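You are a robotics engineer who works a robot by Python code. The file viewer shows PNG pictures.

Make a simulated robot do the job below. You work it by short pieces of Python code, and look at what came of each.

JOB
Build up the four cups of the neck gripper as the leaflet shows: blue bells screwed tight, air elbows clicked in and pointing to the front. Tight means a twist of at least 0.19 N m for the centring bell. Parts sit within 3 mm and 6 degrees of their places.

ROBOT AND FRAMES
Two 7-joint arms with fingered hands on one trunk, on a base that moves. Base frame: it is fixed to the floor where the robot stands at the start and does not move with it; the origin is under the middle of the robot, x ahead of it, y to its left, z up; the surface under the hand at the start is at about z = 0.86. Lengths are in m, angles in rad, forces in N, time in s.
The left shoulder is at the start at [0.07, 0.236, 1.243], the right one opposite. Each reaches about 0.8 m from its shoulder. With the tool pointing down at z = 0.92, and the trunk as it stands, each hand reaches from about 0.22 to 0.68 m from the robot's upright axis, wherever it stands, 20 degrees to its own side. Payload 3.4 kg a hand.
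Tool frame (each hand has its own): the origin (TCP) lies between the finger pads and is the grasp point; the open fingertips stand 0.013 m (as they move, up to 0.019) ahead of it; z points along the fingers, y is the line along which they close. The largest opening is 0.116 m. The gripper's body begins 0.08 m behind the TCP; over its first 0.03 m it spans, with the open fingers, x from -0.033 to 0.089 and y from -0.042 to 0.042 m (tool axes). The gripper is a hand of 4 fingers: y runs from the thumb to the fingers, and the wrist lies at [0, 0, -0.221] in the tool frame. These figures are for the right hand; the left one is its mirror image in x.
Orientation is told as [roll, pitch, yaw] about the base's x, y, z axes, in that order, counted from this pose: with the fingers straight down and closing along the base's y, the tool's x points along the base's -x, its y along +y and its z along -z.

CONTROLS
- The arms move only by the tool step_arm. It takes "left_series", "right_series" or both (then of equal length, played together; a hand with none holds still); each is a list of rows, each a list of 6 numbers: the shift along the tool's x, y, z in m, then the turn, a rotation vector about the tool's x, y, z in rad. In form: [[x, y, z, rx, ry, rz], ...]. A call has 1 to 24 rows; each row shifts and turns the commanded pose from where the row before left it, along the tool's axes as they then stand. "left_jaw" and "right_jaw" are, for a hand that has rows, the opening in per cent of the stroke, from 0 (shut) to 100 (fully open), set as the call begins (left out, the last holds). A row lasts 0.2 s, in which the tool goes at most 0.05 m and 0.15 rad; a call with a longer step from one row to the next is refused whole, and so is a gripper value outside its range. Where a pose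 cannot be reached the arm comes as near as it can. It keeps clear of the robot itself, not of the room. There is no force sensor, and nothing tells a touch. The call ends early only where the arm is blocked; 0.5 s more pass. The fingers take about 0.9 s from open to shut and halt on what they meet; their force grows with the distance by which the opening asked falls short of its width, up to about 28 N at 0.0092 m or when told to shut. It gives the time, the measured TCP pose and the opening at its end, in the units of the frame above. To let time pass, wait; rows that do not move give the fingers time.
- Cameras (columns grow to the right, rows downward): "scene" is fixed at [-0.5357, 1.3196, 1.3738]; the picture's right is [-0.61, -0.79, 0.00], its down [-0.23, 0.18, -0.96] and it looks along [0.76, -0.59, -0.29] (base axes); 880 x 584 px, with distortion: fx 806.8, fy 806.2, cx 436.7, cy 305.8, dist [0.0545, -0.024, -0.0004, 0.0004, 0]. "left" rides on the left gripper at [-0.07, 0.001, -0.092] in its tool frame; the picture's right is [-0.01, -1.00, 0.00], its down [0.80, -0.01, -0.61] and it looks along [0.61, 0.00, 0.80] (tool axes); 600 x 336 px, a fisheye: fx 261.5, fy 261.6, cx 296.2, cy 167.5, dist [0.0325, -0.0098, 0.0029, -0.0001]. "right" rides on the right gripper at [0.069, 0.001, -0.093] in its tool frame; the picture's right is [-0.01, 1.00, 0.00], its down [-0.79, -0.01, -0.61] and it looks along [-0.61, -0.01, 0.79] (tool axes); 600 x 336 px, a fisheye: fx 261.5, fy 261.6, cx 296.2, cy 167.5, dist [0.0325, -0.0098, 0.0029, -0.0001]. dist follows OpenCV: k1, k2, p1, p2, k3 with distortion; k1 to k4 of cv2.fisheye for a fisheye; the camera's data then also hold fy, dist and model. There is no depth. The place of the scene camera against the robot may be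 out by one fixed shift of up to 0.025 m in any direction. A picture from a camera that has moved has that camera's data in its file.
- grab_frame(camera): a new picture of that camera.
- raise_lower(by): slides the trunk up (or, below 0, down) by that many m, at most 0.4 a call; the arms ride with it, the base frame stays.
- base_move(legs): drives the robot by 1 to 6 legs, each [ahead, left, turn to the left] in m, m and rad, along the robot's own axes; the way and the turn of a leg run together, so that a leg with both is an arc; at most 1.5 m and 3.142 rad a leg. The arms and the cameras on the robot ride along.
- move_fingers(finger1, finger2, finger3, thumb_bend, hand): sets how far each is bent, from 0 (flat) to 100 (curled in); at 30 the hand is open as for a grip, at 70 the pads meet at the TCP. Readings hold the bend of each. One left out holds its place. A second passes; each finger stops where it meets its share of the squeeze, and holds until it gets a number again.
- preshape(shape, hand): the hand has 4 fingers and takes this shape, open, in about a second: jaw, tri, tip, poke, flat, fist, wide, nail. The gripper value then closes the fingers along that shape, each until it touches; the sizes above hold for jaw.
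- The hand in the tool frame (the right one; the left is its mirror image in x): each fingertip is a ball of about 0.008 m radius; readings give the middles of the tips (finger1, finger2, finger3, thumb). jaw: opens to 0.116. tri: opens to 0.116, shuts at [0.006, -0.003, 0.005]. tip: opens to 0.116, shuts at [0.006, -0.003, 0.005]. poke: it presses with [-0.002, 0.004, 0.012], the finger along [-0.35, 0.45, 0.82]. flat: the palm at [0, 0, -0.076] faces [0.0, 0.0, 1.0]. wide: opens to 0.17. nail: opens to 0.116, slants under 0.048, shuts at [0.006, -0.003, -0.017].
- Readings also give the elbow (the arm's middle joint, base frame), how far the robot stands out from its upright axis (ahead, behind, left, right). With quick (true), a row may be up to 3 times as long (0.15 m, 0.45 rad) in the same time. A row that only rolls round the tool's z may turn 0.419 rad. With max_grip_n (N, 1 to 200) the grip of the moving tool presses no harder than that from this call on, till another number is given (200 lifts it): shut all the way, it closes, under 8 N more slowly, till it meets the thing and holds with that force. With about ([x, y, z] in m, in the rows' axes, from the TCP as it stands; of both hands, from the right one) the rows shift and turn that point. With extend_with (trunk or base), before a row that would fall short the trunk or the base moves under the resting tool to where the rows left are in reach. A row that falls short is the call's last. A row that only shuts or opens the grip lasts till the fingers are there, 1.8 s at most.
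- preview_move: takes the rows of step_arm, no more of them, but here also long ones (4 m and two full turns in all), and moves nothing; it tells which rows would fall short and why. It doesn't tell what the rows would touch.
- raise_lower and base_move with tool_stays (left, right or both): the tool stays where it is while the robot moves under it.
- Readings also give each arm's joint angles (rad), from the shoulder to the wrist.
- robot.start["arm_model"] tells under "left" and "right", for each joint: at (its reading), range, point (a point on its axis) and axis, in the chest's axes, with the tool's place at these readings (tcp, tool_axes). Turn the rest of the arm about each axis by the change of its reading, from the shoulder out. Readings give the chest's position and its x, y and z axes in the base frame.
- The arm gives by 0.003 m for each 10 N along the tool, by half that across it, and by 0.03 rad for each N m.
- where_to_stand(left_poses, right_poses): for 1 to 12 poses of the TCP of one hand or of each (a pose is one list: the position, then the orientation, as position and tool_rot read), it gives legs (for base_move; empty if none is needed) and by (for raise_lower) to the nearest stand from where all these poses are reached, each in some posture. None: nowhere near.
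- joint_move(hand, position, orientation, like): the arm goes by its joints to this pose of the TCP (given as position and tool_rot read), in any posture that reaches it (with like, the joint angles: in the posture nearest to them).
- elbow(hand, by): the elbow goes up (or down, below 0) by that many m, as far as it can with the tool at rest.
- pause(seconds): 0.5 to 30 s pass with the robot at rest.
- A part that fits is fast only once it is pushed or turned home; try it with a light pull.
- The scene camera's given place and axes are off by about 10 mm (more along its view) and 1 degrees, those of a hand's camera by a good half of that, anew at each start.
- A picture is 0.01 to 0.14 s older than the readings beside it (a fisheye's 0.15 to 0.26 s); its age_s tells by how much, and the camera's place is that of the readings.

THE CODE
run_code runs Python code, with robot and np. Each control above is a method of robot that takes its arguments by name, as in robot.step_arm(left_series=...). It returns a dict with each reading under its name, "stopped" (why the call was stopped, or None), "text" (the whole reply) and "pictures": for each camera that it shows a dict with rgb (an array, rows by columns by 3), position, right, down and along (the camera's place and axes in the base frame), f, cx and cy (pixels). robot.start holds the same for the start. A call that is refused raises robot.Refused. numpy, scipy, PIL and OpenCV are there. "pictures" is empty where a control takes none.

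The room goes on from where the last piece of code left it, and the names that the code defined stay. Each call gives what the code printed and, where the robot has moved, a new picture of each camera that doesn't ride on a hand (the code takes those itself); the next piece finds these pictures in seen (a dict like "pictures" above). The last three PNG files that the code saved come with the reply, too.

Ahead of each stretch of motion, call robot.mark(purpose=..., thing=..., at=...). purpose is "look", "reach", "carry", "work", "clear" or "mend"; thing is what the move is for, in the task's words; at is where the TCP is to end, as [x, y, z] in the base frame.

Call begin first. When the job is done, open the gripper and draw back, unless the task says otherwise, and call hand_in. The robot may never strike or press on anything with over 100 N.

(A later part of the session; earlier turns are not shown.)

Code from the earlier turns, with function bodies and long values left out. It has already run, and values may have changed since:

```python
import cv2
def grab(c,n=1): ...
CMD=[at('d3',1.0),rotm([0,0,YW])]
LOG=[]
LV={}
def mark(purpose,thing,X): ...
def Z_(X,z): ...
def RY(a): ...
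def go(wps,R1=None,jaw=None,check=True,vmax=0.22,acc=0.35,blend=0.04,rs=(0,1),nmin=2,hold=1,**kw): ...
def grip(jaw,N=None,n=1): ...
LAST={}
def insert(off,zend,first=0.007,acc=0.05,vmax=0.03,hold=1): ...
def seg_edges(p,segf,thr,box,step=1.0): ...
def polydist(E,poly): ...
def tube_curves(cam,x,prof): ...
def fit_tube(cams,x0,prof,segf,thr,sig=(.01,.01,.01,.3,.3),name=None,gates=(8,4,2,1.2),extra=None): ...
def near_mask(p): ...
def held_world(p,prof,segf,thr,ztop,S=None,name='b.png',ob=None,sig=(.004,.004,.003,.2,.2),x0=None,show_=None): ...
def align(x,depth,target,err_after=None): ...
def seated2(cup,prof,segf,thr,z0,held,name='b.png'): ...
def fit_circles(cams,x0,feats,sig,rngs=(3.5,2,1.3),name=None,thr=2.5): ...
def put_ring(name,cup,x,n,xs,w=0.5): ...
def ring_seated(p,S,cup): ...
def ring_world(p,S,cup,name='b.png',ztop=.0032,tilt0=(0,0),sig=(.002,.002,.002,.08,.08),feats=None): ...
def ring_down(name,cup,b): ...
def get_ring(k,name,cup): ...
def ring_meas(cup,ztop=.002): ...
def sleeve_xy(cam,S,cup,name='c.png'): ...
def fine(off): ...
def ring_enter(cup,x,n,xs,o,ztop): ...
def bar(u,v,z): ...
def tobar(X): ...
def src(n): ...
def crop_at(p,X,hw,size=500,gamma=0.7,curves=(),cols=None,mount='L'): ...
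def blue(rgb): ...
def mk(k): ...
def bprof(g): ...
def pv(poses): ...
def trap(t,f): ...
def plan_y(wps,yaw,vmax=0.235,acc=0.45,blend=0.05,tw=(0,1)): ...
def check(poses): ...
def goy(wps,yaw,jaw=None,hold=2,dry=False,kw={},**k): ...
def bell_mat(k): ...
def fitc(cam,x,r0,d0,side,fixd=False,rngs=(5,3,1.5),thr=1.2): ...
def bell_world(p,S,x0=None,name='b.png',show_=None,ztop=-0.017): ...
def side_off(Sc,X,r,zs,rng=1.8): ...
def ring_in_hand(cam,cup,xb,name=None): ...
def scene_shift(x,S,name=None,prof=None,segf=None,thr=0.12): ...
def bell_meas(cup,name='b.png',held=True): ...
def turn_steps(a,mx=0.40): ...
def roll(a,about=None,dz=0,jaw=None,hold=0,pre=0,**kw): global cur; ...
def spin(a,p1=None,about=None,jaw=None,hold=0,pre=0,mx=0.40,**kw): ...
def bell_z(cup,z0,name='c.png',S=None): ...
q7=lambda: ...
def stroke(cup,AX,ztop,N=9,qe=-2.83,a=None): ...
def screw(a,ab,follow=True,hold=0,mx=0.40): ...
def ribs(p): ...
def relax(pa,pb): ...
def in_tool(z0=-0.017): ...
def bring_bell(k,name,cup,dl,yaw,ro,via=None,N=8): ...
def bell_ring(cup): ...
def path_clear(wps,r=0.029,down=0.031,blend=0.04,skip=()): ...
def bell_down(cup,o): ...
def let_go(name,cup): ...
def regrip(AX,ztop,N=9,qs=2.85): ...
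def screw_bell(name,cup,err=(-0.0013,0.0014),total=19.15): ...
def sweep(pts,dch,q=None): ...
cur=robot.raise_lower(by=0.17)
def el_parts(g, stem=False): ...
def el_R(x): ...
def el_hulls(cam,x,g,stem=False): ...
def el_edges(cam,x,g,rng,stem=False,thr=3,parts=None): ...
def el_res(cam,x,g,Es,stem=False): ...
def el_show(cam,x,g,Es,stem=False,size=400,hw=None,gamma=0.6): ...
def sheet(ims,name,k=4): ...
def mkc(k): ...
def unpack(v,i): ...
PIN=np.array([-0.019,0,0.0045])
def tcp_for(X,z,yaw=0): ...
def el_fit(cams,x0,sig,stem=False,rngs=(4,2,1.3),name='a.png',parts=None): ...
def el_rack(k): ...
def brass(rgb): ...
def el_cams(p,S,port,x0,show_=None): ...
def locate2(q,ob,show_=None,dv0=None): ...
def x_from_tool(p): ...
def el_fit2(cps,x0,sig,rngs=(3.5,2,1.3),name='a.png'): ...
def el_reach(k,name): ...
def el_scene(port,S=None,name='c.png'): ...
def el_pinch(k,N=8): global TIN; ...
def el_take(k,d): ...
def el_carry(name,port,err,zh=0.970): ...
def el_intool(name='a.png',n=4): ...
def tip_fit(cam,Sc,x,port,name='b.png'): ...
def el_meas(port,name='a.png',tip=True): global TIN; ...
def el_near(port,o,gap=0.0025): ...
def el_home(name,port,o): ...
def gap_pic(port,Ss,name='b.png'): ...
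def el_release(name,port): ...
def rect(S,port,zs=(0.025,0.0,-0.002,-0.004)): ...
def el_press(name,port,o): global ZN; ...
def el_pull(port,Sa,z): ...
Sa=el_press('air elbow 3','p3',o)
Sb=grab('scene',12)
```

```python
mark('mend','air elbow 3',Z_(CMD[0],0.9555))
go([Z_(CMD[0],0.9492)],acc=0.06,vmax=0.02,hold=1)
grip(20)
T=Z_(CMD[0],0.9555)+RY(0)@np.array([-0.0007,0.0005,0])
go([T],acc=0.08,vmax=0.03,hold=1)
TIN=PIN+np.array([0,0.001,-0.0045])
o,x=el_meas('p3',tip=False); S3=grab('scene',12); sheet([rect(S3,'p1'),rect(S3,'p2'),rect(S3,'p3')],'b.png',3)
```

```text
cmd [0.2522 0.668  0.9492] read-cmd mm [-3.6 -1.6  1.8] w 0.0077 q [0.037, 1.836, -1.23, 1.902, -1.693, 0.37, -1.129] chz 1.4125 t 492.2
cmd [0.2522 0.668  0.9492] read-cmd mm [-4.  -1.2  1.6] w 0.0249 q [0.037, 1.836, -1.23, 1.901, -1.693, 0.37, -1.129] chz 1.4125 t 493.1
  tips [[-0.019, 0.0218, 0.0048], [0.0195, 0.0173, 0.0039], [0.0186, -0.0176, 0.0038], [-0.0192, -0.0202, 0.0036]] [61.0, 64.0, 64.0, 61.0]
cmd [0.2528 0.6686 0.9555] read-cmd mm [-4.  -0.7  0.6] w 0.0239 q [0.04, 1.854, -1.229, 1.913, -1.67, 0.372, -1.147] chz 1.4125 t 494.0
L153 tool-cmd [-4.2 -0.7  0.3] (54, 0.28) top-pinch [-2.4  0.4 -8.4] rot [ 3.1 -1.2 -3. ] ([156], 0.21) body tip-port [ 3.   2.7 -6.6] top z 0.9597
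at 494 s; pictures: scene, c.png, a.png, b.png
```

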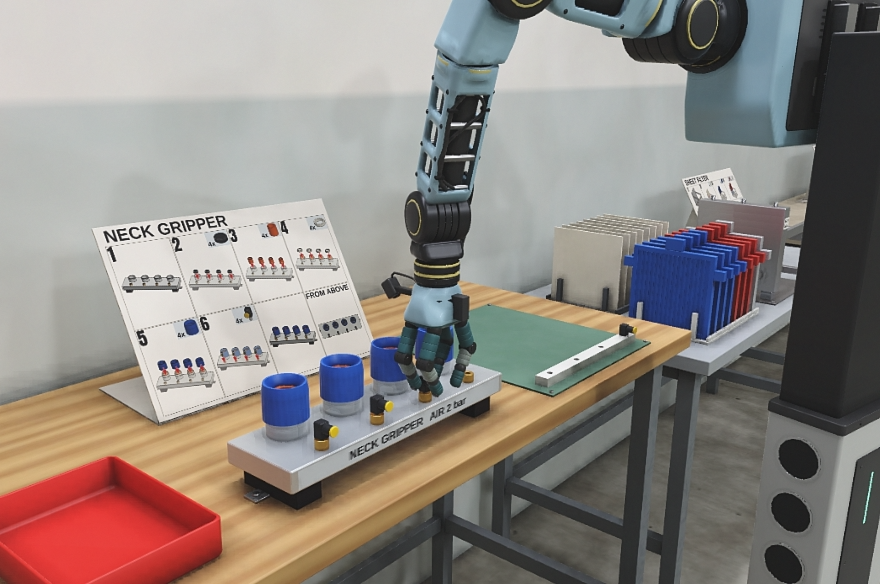

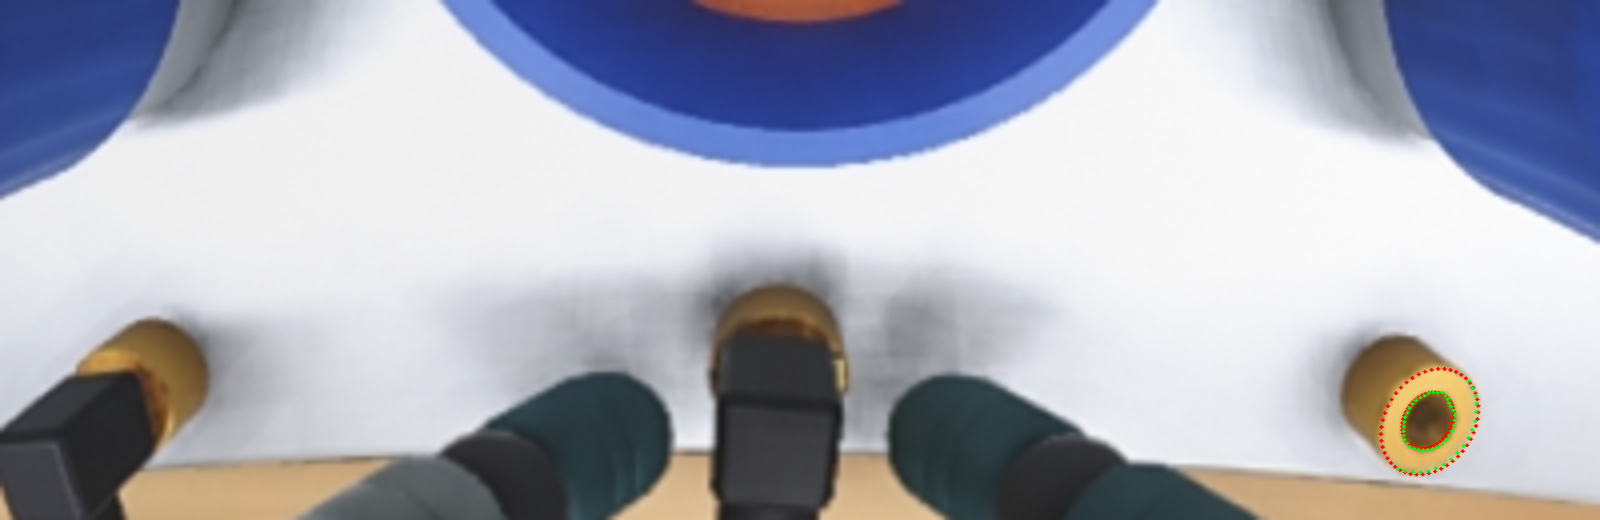

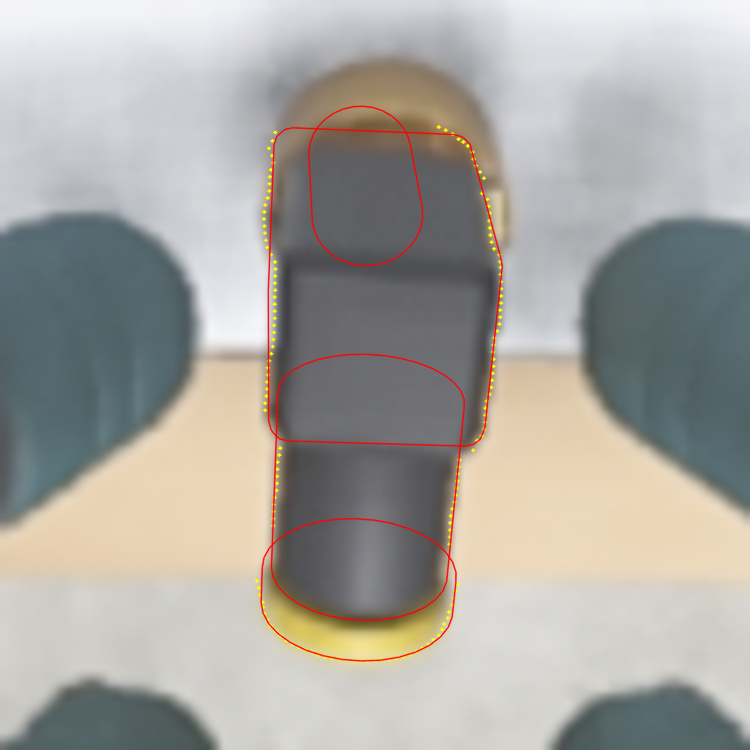

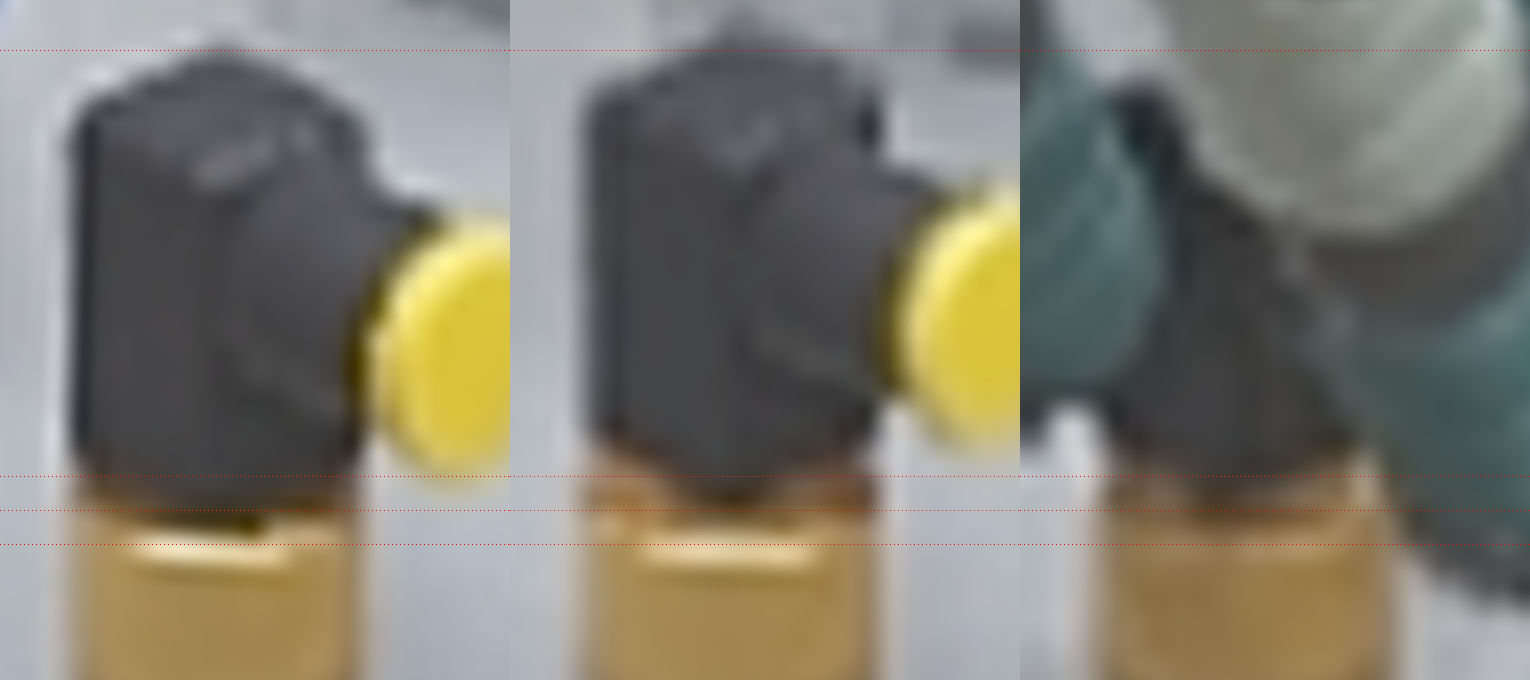

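```python
grip(0,9)
mark('mend','air elbow 3',CMD[0]+[0,0,0.020])
go([CMD[0]+[0,0,0.020]],acc=0.1,vmax=0.04,hold=2); print(cur['left_fingertips'])
TIN=PIN+np.array([0,0.001,-0.006])
o,x=el_meas('p3'); print(o*1e3)
```

```text
cmd [0.2528 0.6686 0.9555] read-cmd mm [-3.6 -0.9  1.1] w 0.0083 q [0.04, 1.855, -1.227, 1.915, -1.67, 0.374, -1.147] chz 1.4125 t 495.3
  tips [[-0.0186, 0.0139, 0.0047], [0.0188, 0.0091, 0.0054], [0.0185, -0.0054, 0.0043], [-0.0188, -0.0162, 0.0054]] [66.0, 70.0, 71.0, 65.0]
cmd [0.2528 0.6686 0.9755] read-cmd mm [-4.2 -1.3  2.3] w 0.0078 q [0.052, 1.927, -1.23, 1.969, -1.609, 0.374, -1.187] chz 1.4125 t 496.8
[[-0.0197, 0.0113, 0.0042], [0.0195, 0.007, 0.0047], [0.0199, -0.0037, 0.0042], [-0.0191, -0.0127, 0.0041]]
L154 tool-cmd [-4.5 -0.5  1.7] (131, 0.12) top-pinch [ 0.3 -0.6 -4.2] rot [-0.1 -0.  -2.4] ([95], 0.18) body tip-port [-0.1 -0.5 10.5] top z 0.9768
   stem tip-port [ 0.   -1.   10.81] 16 34
[ 0.0003 -0.9993 10.8073]
at 497 s; pictures: scene, c.png, a.png, b.png
```

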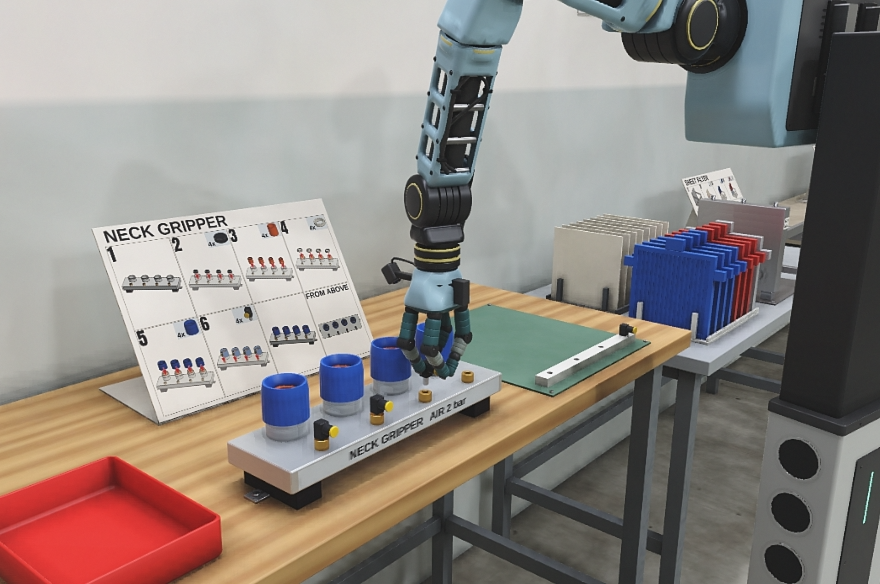

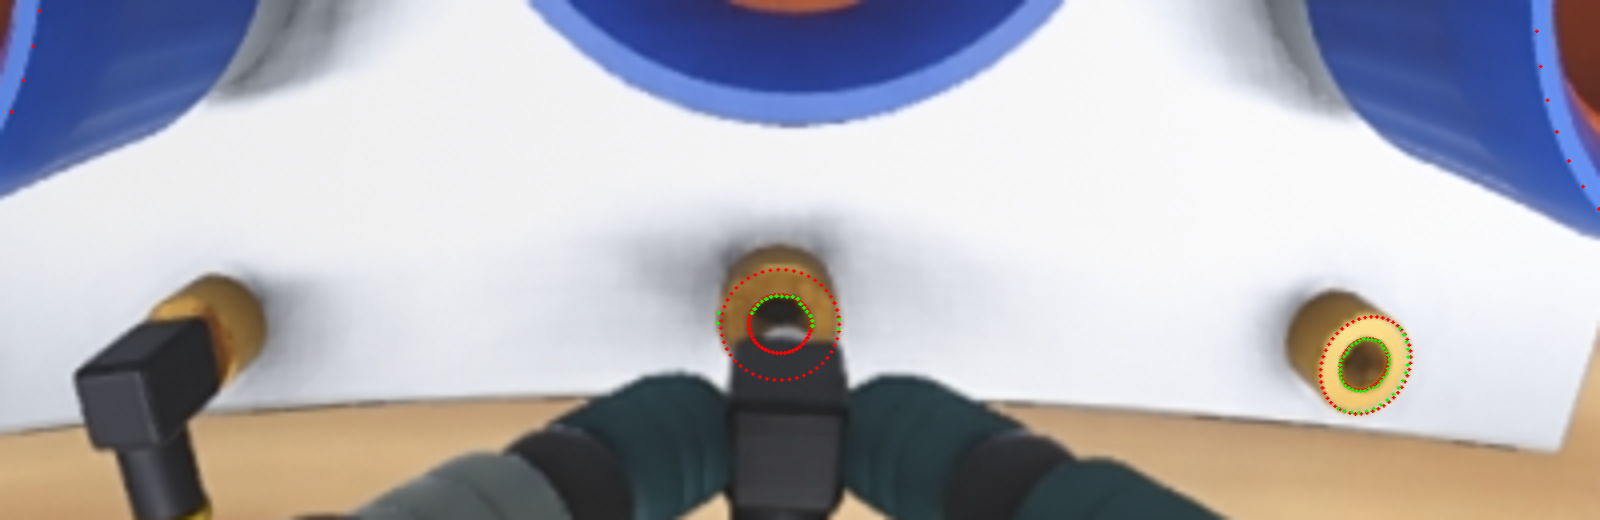

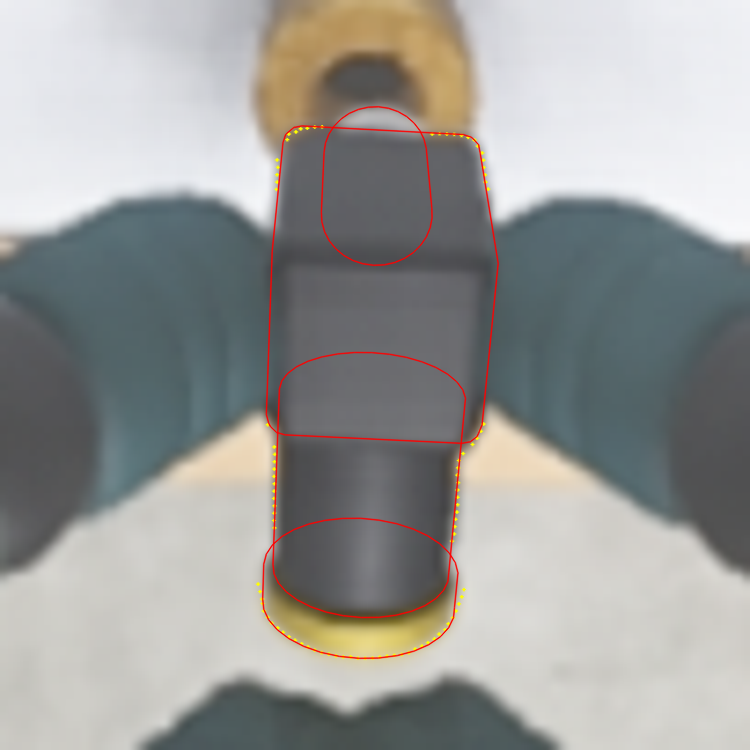

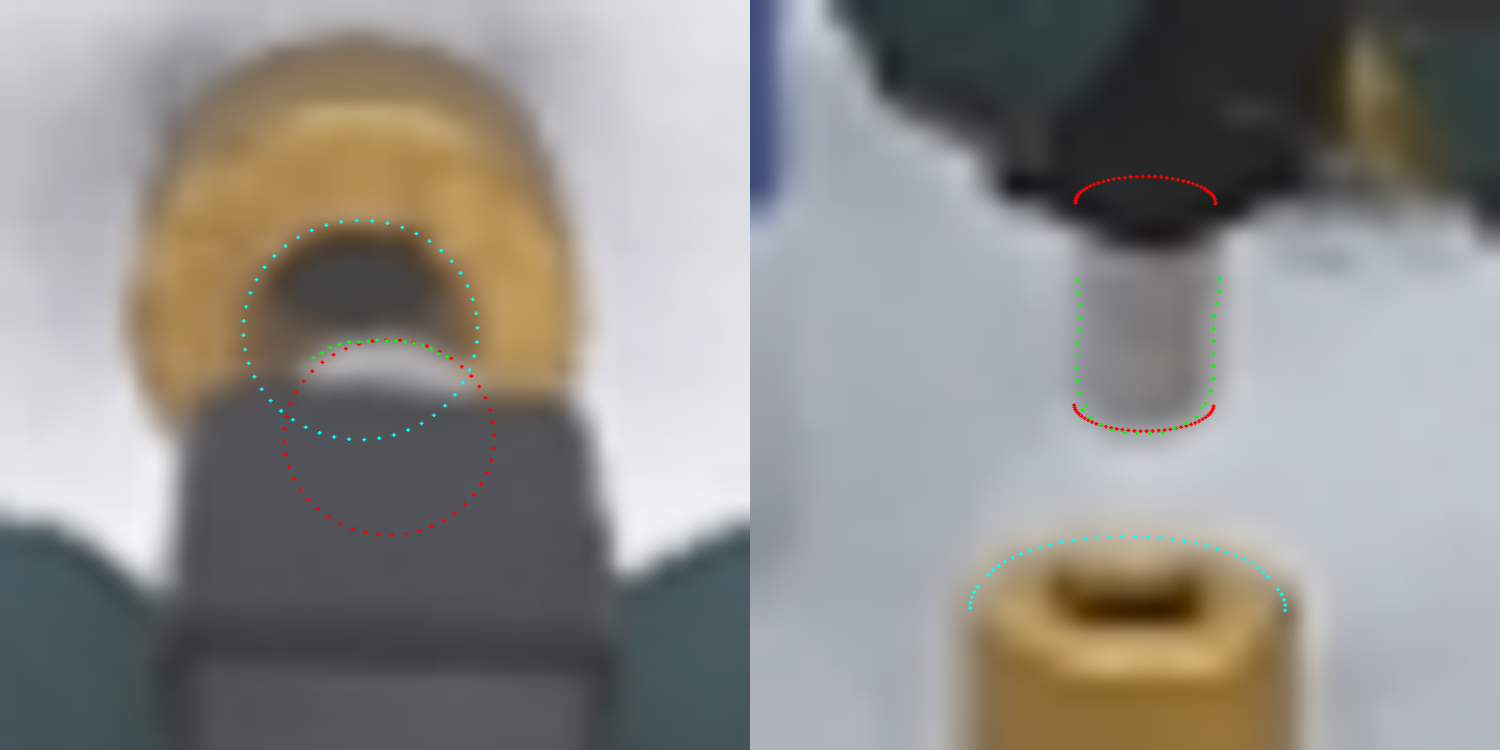

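```python
o=np.array([0.0,-0.0008,0.0107])
T=CMD[0]+RY(0)@TIN-RY(2)@TIN+np.array([-o[0],-o[1],0.0025-o[2]])
mark('mend','air elbow 3',T)
goy([T],2,acc=0.05,vmax=0.03,hold=2)
o,x=el_meas('p3'); print(o*1e3)
```

```text
rows 7
cmd [0.2529 0.6688 0.9673] read-cmd mm [-4.7 -0.4  2.6] w 0.0073 q [0.044, 1.897, -1.229, 1.95, -1.658, 0.368, -1.112] chz 1.4125 t 498.5
L155 tool-cmd [-4.4 -0.9  1.2] (74, 0.14) top-pinch [ 0.3 -0.7 -4.2] rot [-0.1  0.  -1.1] ([89], 0.17) body tip-port [ 0.1 -0.3  1.8] top z 0.9681
   stem tip-port [ 0.01 -0.29  1.66] 17 13
[ 0.0121 -0.2935  1.6574]
at 499 s; pictures: scene, c.png, a.png, b.png
```

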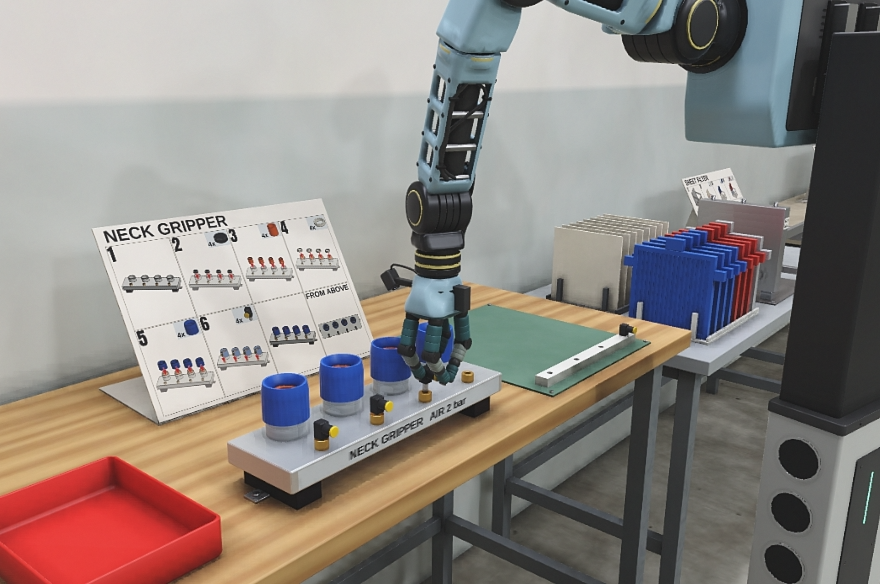

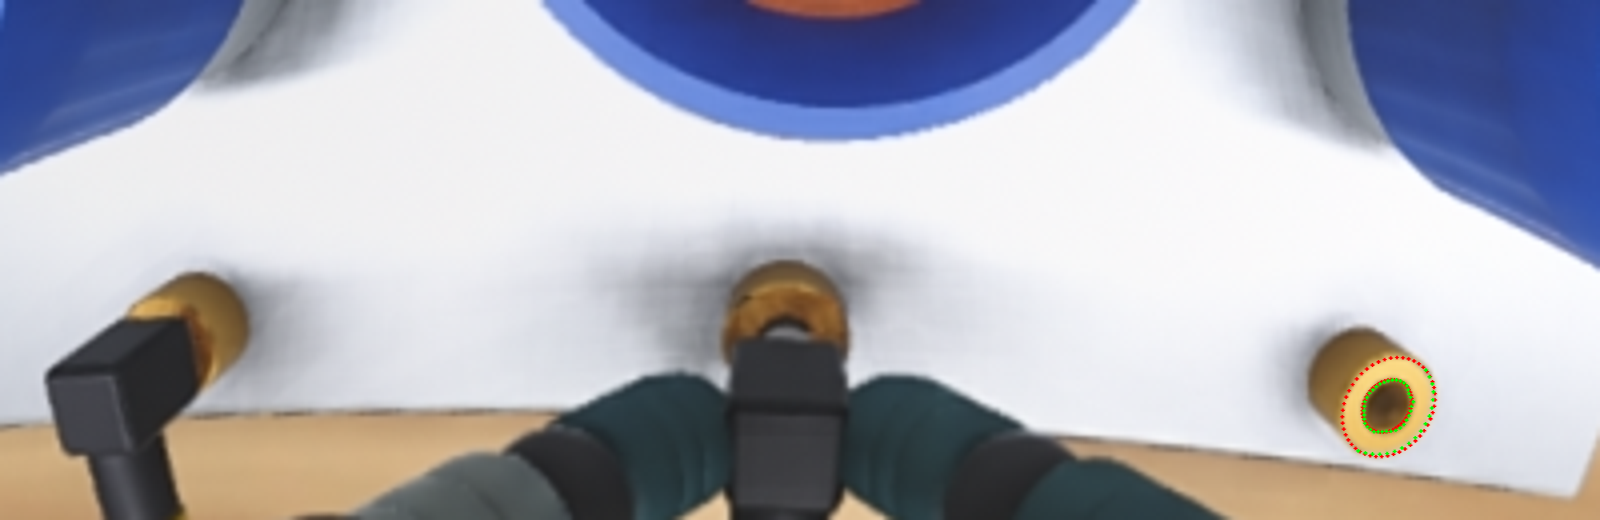

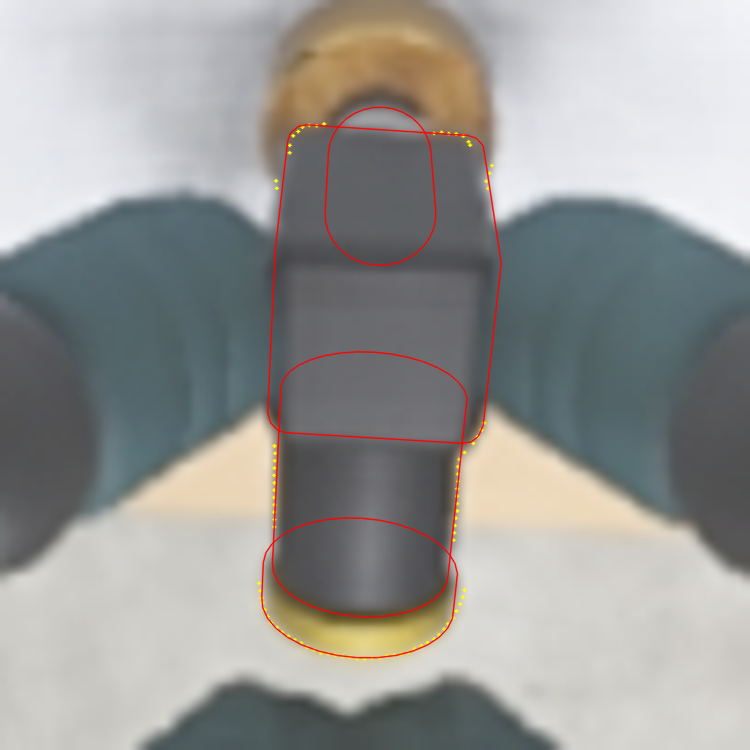

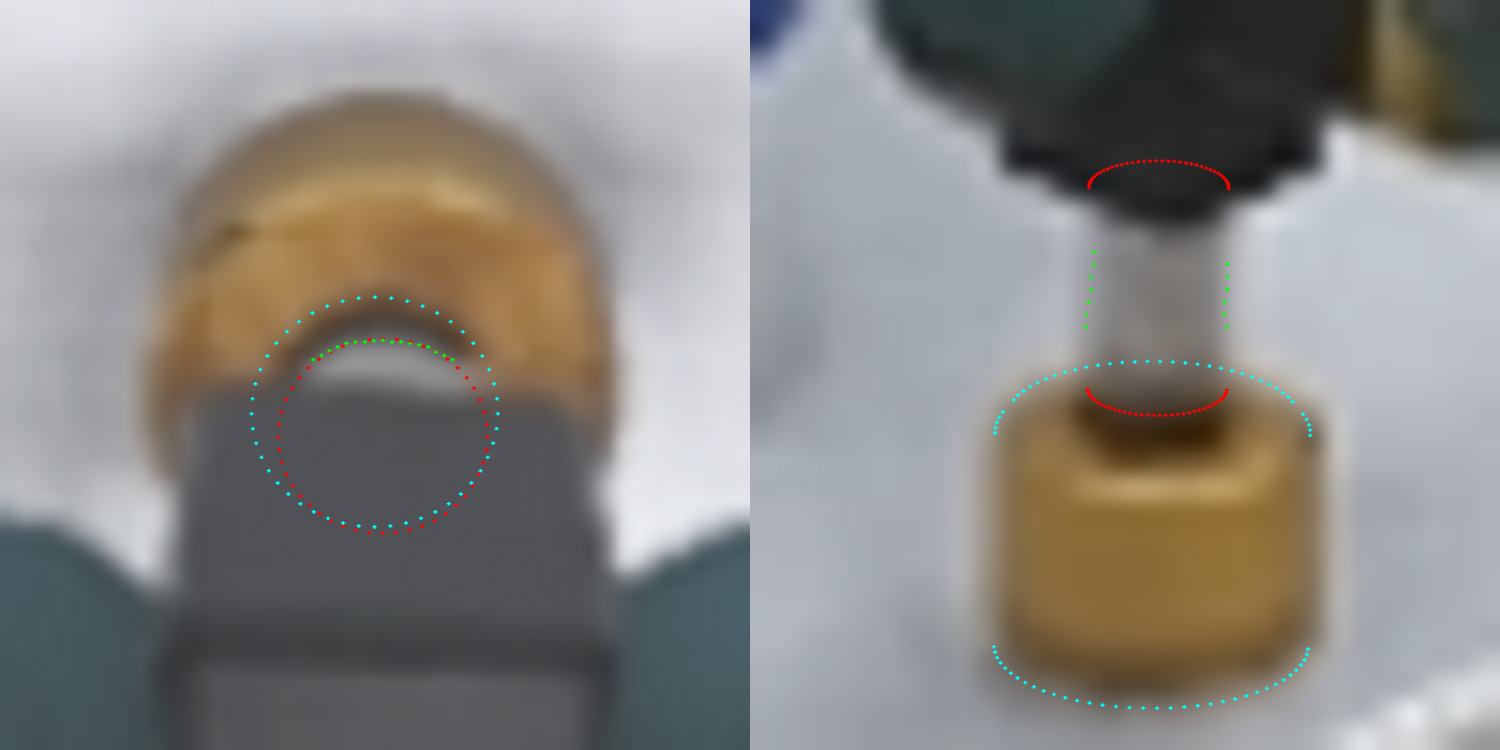

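```python
def el_press(name,port,o,deep=0.013,N=26,purpose='work'):
    global ZN
    z0=CMD[0][2]; ZN=z0-o[2]-0.0114
    insert(o*0.9,z0-o[2]-0.005,first=0.001,vmax=0.014,hold=0)
    o,x=el_meas(port,tip=False); assert o[2]<-0.002 and LAST['err'][2]<0.0035
    mark(purpose,name,Z_(CMD[0],ZN-0.002))
    go([Z_(CMD[0],ZN-deep)],acc=0.05,vmax=0.018,hold=2,jaw=0,max_grip_n=N); print(cur['left_fingertips'],cur['left_tool_rot'])
    o,x=el_meas(port,tip=False); S=grab('scene',12); sheet([rect(S,'p1'),rect(S,'p2'),rect(S,port)],'b.png',3); return S
Sa=el_press('air elbow 3','p3',o); print(ZN)
```

```text
cmd [0.2529 0.669  0.9606] read-cmd mm [-3.7 -0.4  1.9] w 0.0062 q [0.04, 1.874, -1.227, 1.929, -1.669, 0.368, -1.108] chz 1.4125 t 499.6
L156 tool-cmd [-4.  -1.2  2.5] (71, 0.11) top-pinch [ 0.4 -1.  -3.9] rot [ 0.   0.  -0.4] ([93], 0.1) body tip-port [ 0.3 -0.6 -3.8] top z 0.9625
cmd [0.2529 0.669  0.9412] read-cmd mm [-4.8 -0.2 10.5] w 0.0092 q [0.031, 1.833, -1.23, 1.892, -1.705, 0.351, -1.084] chz 1.4124 t 501.7
[[-0.0193, 0.0112, 0.0032], [0.0182, 0.0061, 0.0033], [0.0199, -0.0037, 0.0042], [-0.0184, -0.0122, 0.0025]] [0.006, -0.015, 0.255]
L157 tool-cmd [-2.1 -0.5  6.8] (15, 0.24) top-pinch [ 0.4 -0.5 -7.3] rot [0.1 0.  0.9] ([65], 0.27) body tip-port [  2.    0.6 -15.3] top z 0.9510
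0.9542425852758666
at 502 s; pictures: scene, c.png, a.png, b.png
```

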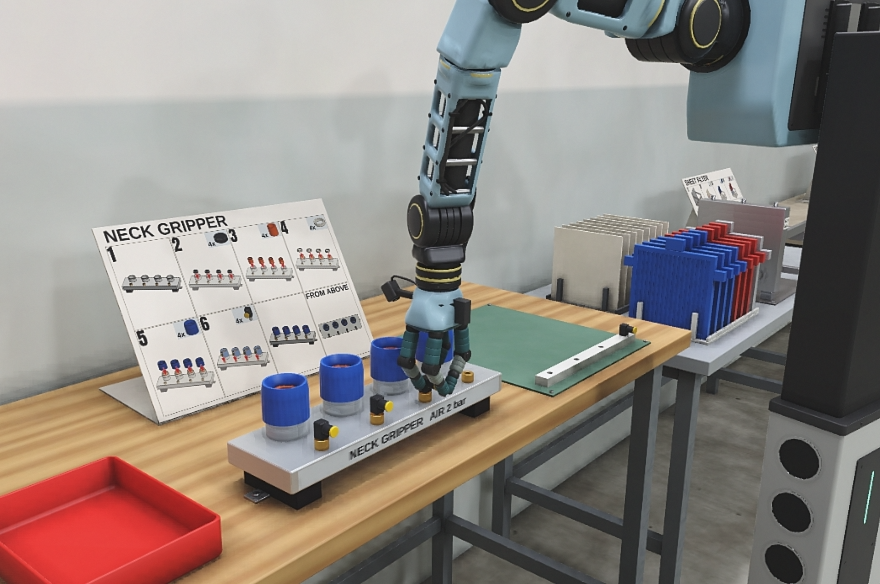

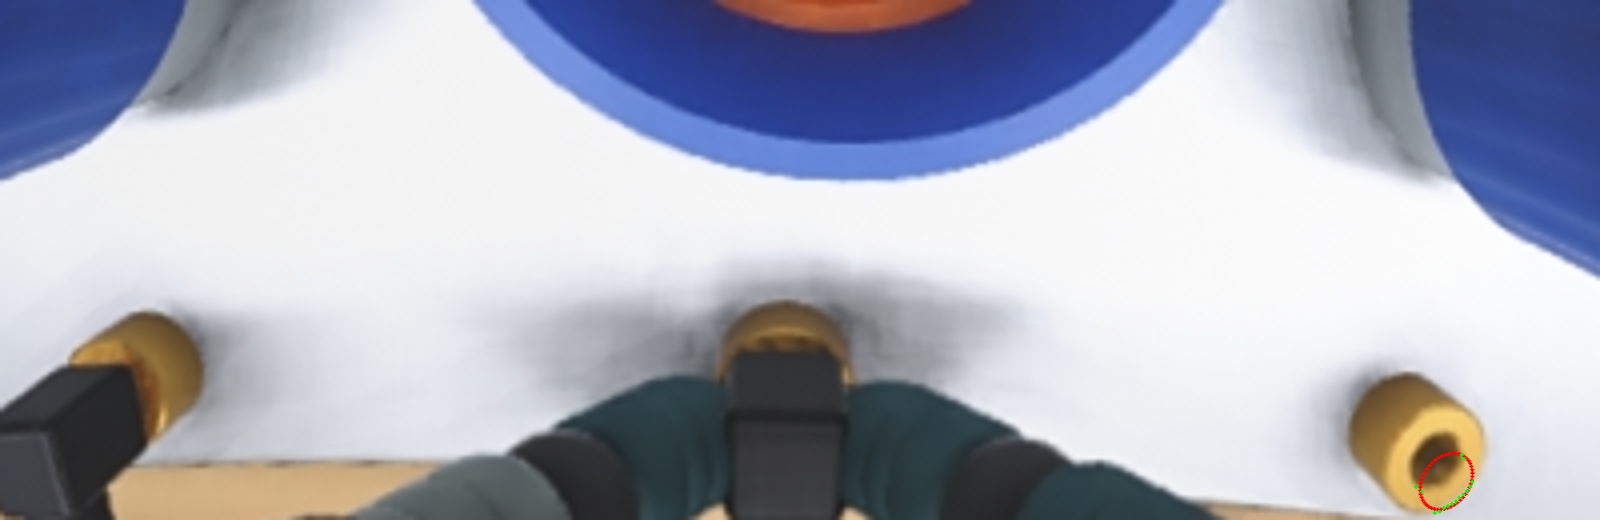

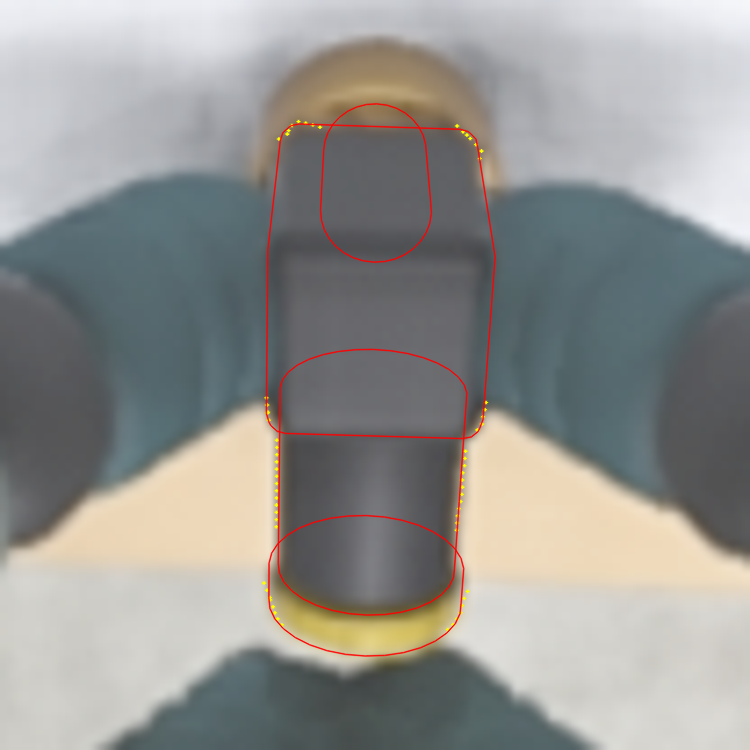

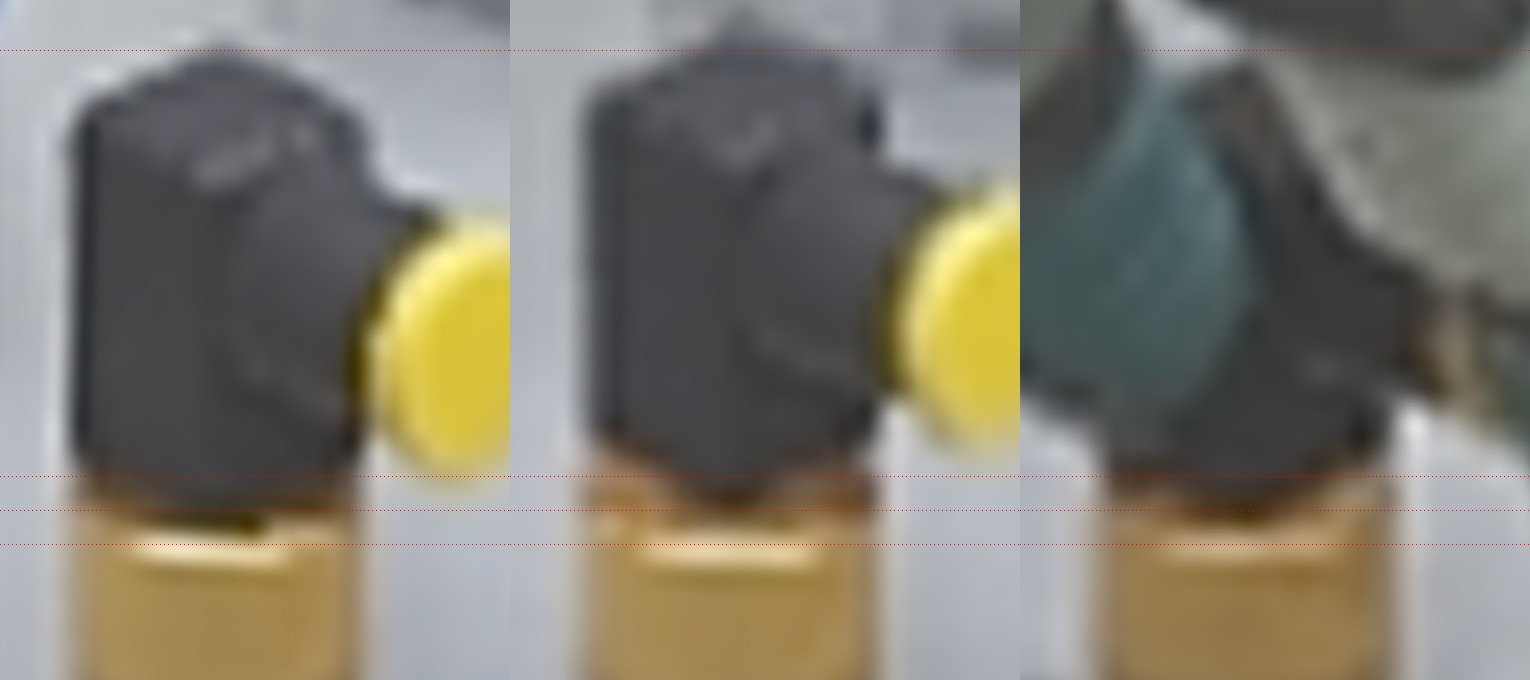

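```python
mark('work','air elbow 3',Z_(CMD[0],0.9535))
Sc_=el_pull('p3',Sa,0.9562); print(cur['left_tool_rot'])
```

```text
cmd [0.2529 0.669  0.9562] read-cmd mm [-4.3 -0.1  1.5] w 0.009 q [0.035, 1.859, -1.225, 1.915, -1.663, 0.368, -1.117] chz 1.4121 t 503.3
[[-0.0199, 0.0112, 0.0039], [0.0182, 0.0061, 0.0033], [0.0199, -0.0037, 0.0042], [-0.0184, -0.0122, 0.0025]]
L158 tool-cmd [-4.1 -0.2  0.7] (54, 0.29) top-pinch [ 0.6 -0.7 -5.5] rot [-0.1  0.  -0.5] ([84], 0.25) body tip-port [ 0.1  0.7 -8.4] top z 0.9579
[0.001, 0.0, 0.253]
at 503 s; pictures: scene, c.png, a.png, b.png
```

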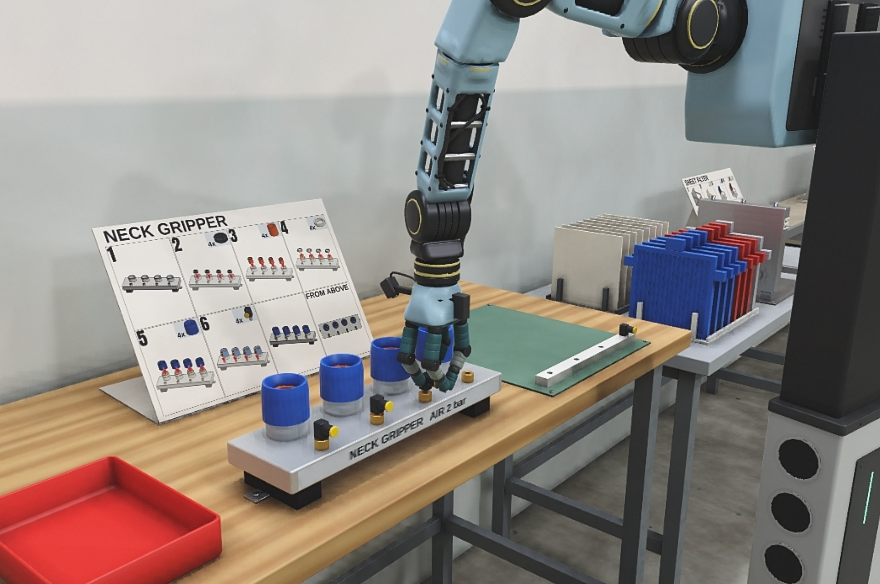

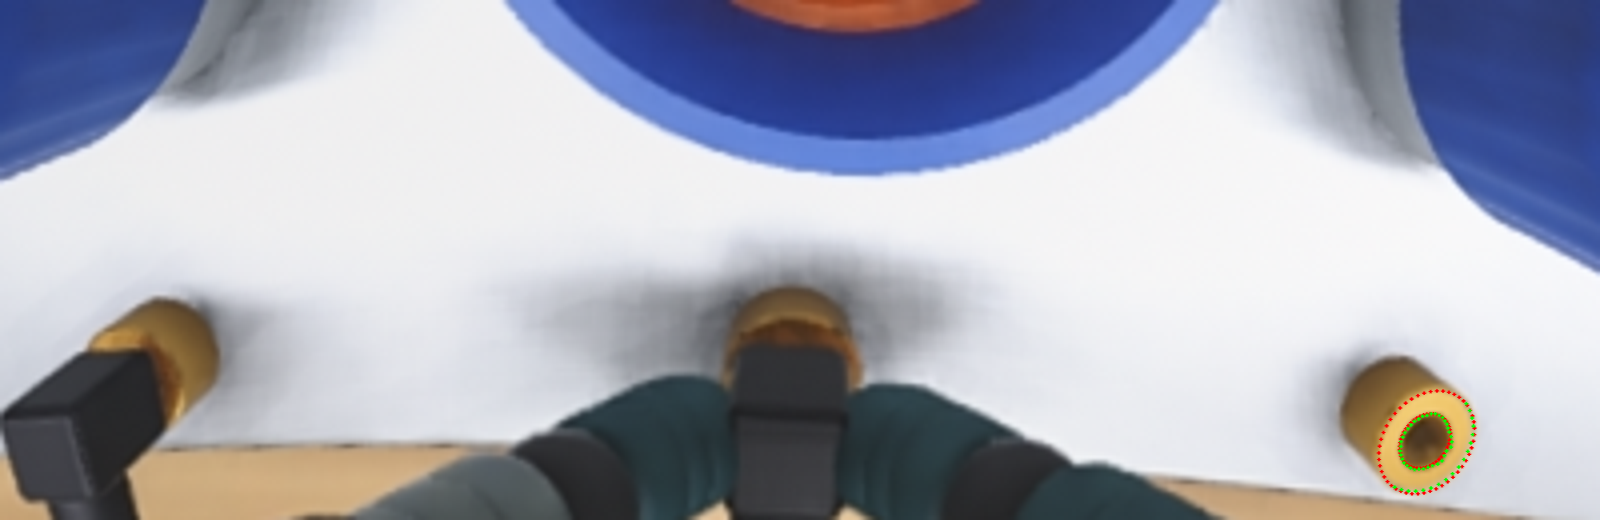

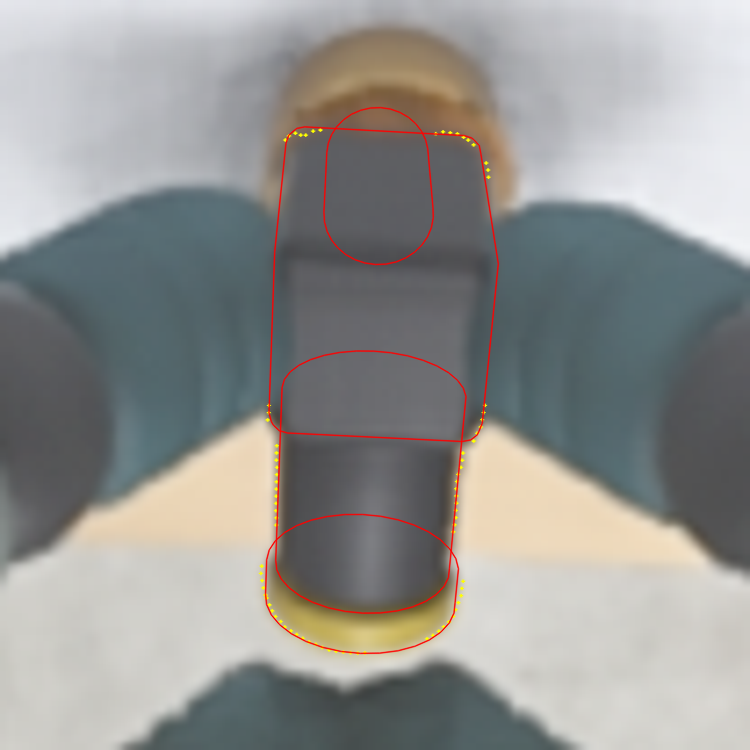

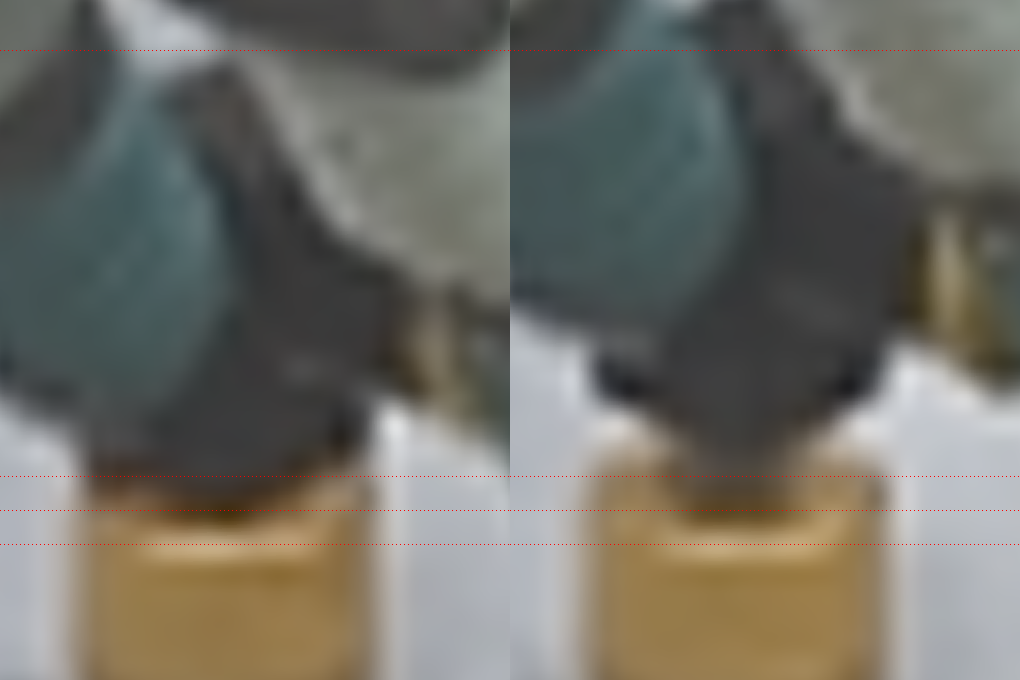

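```python
ks=[k for k in LV if int(k[1:])>=118]
for k in ks: print(k,'%.1f'%LV[k]['read']['clock'],LV[k]['cmd'][0].round(4),LV[k]['read']['left_position'][2])
```

```text
L118 431.8 [0.2124 0.8523 0.9465] 0.951
L119 432.7 [0.2124 0.8523 0.943 ] 0.95
L120 434.0 [0.2124 0.8523 0.9535] 0.9515
L121 434.7 [0.2124 0.8523 0.9553] 0.9518
L122 436.1 [0.2124 0.8523 0.9553] 0.9562
L123 440.2 [0.3112 0.2949 0.927 ] 0.9284
L124 441.6 [0.3135 0.2965 0.8988] 0.9011
L125 441.6 [0.3135 0.2965 0.8988] 0.9011
L126 442.5 [0.3125 0.2956 0.8952] 0.8966
L127 443.9 [0.3125 0.2956 0.8952] 0.8965
L128 448.6 [0.2315 0.7597 0.97  ] 0.9708
L129 448.6 [0.2315 0.7597 0.97  ] 0.9708
L130 449.8 [0.233  0.7598 0.9626] 0.9633
L131 451.3 [0.2329 0.7604 0.9544] 0.9554
L132 452.7 [0.2329 0.7604 0.9413] 0.9477
L133 453.6 [0.2329 0.7604 0.9383] 0.9472
L134 455.1 [0.2329 0.7604 0.9525] 0.9533
L135 458.5 [0.2329 0.7604 0.9553] 0.9572
L136 461.1 [0.2329 0.7604 0.9678] 0.9688
L137 462.5 [0.2333 0.7607 0.9595] 0.96
L138 464.0 [0.2333 0.7607 0.9465] 0.9537
L139 465.3 [0.2333 0.7607 0.958 ] 0.9548
L140 470.9 [0.3289 0.2128 0.927 ] 0.9278
L141 472.3 [0.3308 0.2134 0.8978] 0.8997
L142 473.8 [0.3308 0.2134 0.8978] 0.8995
L143 478.5 [0.2519 0.6668 0.9715] 0.9724
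L144 479.9 [0.2526 0.6677 0.964 ] 0.965
L145 481.2 [0.2527 0.6678 0.9564] 0.9585
L146 482.7 [0.2527 0.6678 0.943 ] 0.9497
L147 484.4 [0.2527 0.6678 0.9545] 0.9563
L148 485.6 [0.2527 0.6678 0.9655] 0.9671
L149 486.9 [0.2522 0.668  0.957 ] 0.9601
L150 488.3 [0.2522 0.668  0.9436] 0.9491
L151 489.4 [0.2522 0.668  0.9386] 0.9489
L152 491.1 [0.2522 0.668  0.9535] 0.9542
L153 494.0 [0.2528 0.6686 0.9555] 0.9561
L154 496.8 [0.2528 0.6686 0.9755] 0.9778
L155 498.5 [0.2529 0.6688 0.9673] 0.9699
L156 499.6 [0.2529 0.669  0.9606] 0.9625
L157 501.7 [0.2529 0.669  0.9412] 0.9517
L158 503.3 [0.2529 0.669  0.9562] 0.9577
at 503 s; pictures: none, as the robot has not moved
```

```python
def crop(k,box=(268,70,328,170),s=6,g=0.6):
    im=(255*(LV[k]['rgb']/255.)**g).astype(np.uint8)[box[1]:box[3],box[0]:box[2]]
    im=cv2.resize(im,None,fx=s,fy=s,interpolation=cv2.INTER_CUBIC); cv2.putText(im,k,(5,25),0,0.8,(255,0,0),2); return im
sheet([crop(k,(268,65,328,160),5) for k in ['L118','L119','L121','L122','L132','L133','L135','L138','L139','L146','L150','L151','L153','L157','L158']],'a.png',5)
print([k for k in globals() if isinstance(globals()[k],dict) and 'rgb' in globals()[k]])
```

```text
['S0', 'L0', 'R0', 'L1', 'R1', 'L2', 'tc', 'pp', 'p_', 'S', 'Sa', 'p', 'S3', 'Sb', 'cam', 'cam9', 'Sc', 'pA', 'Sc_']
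at 503 s; pictures: a.png
```

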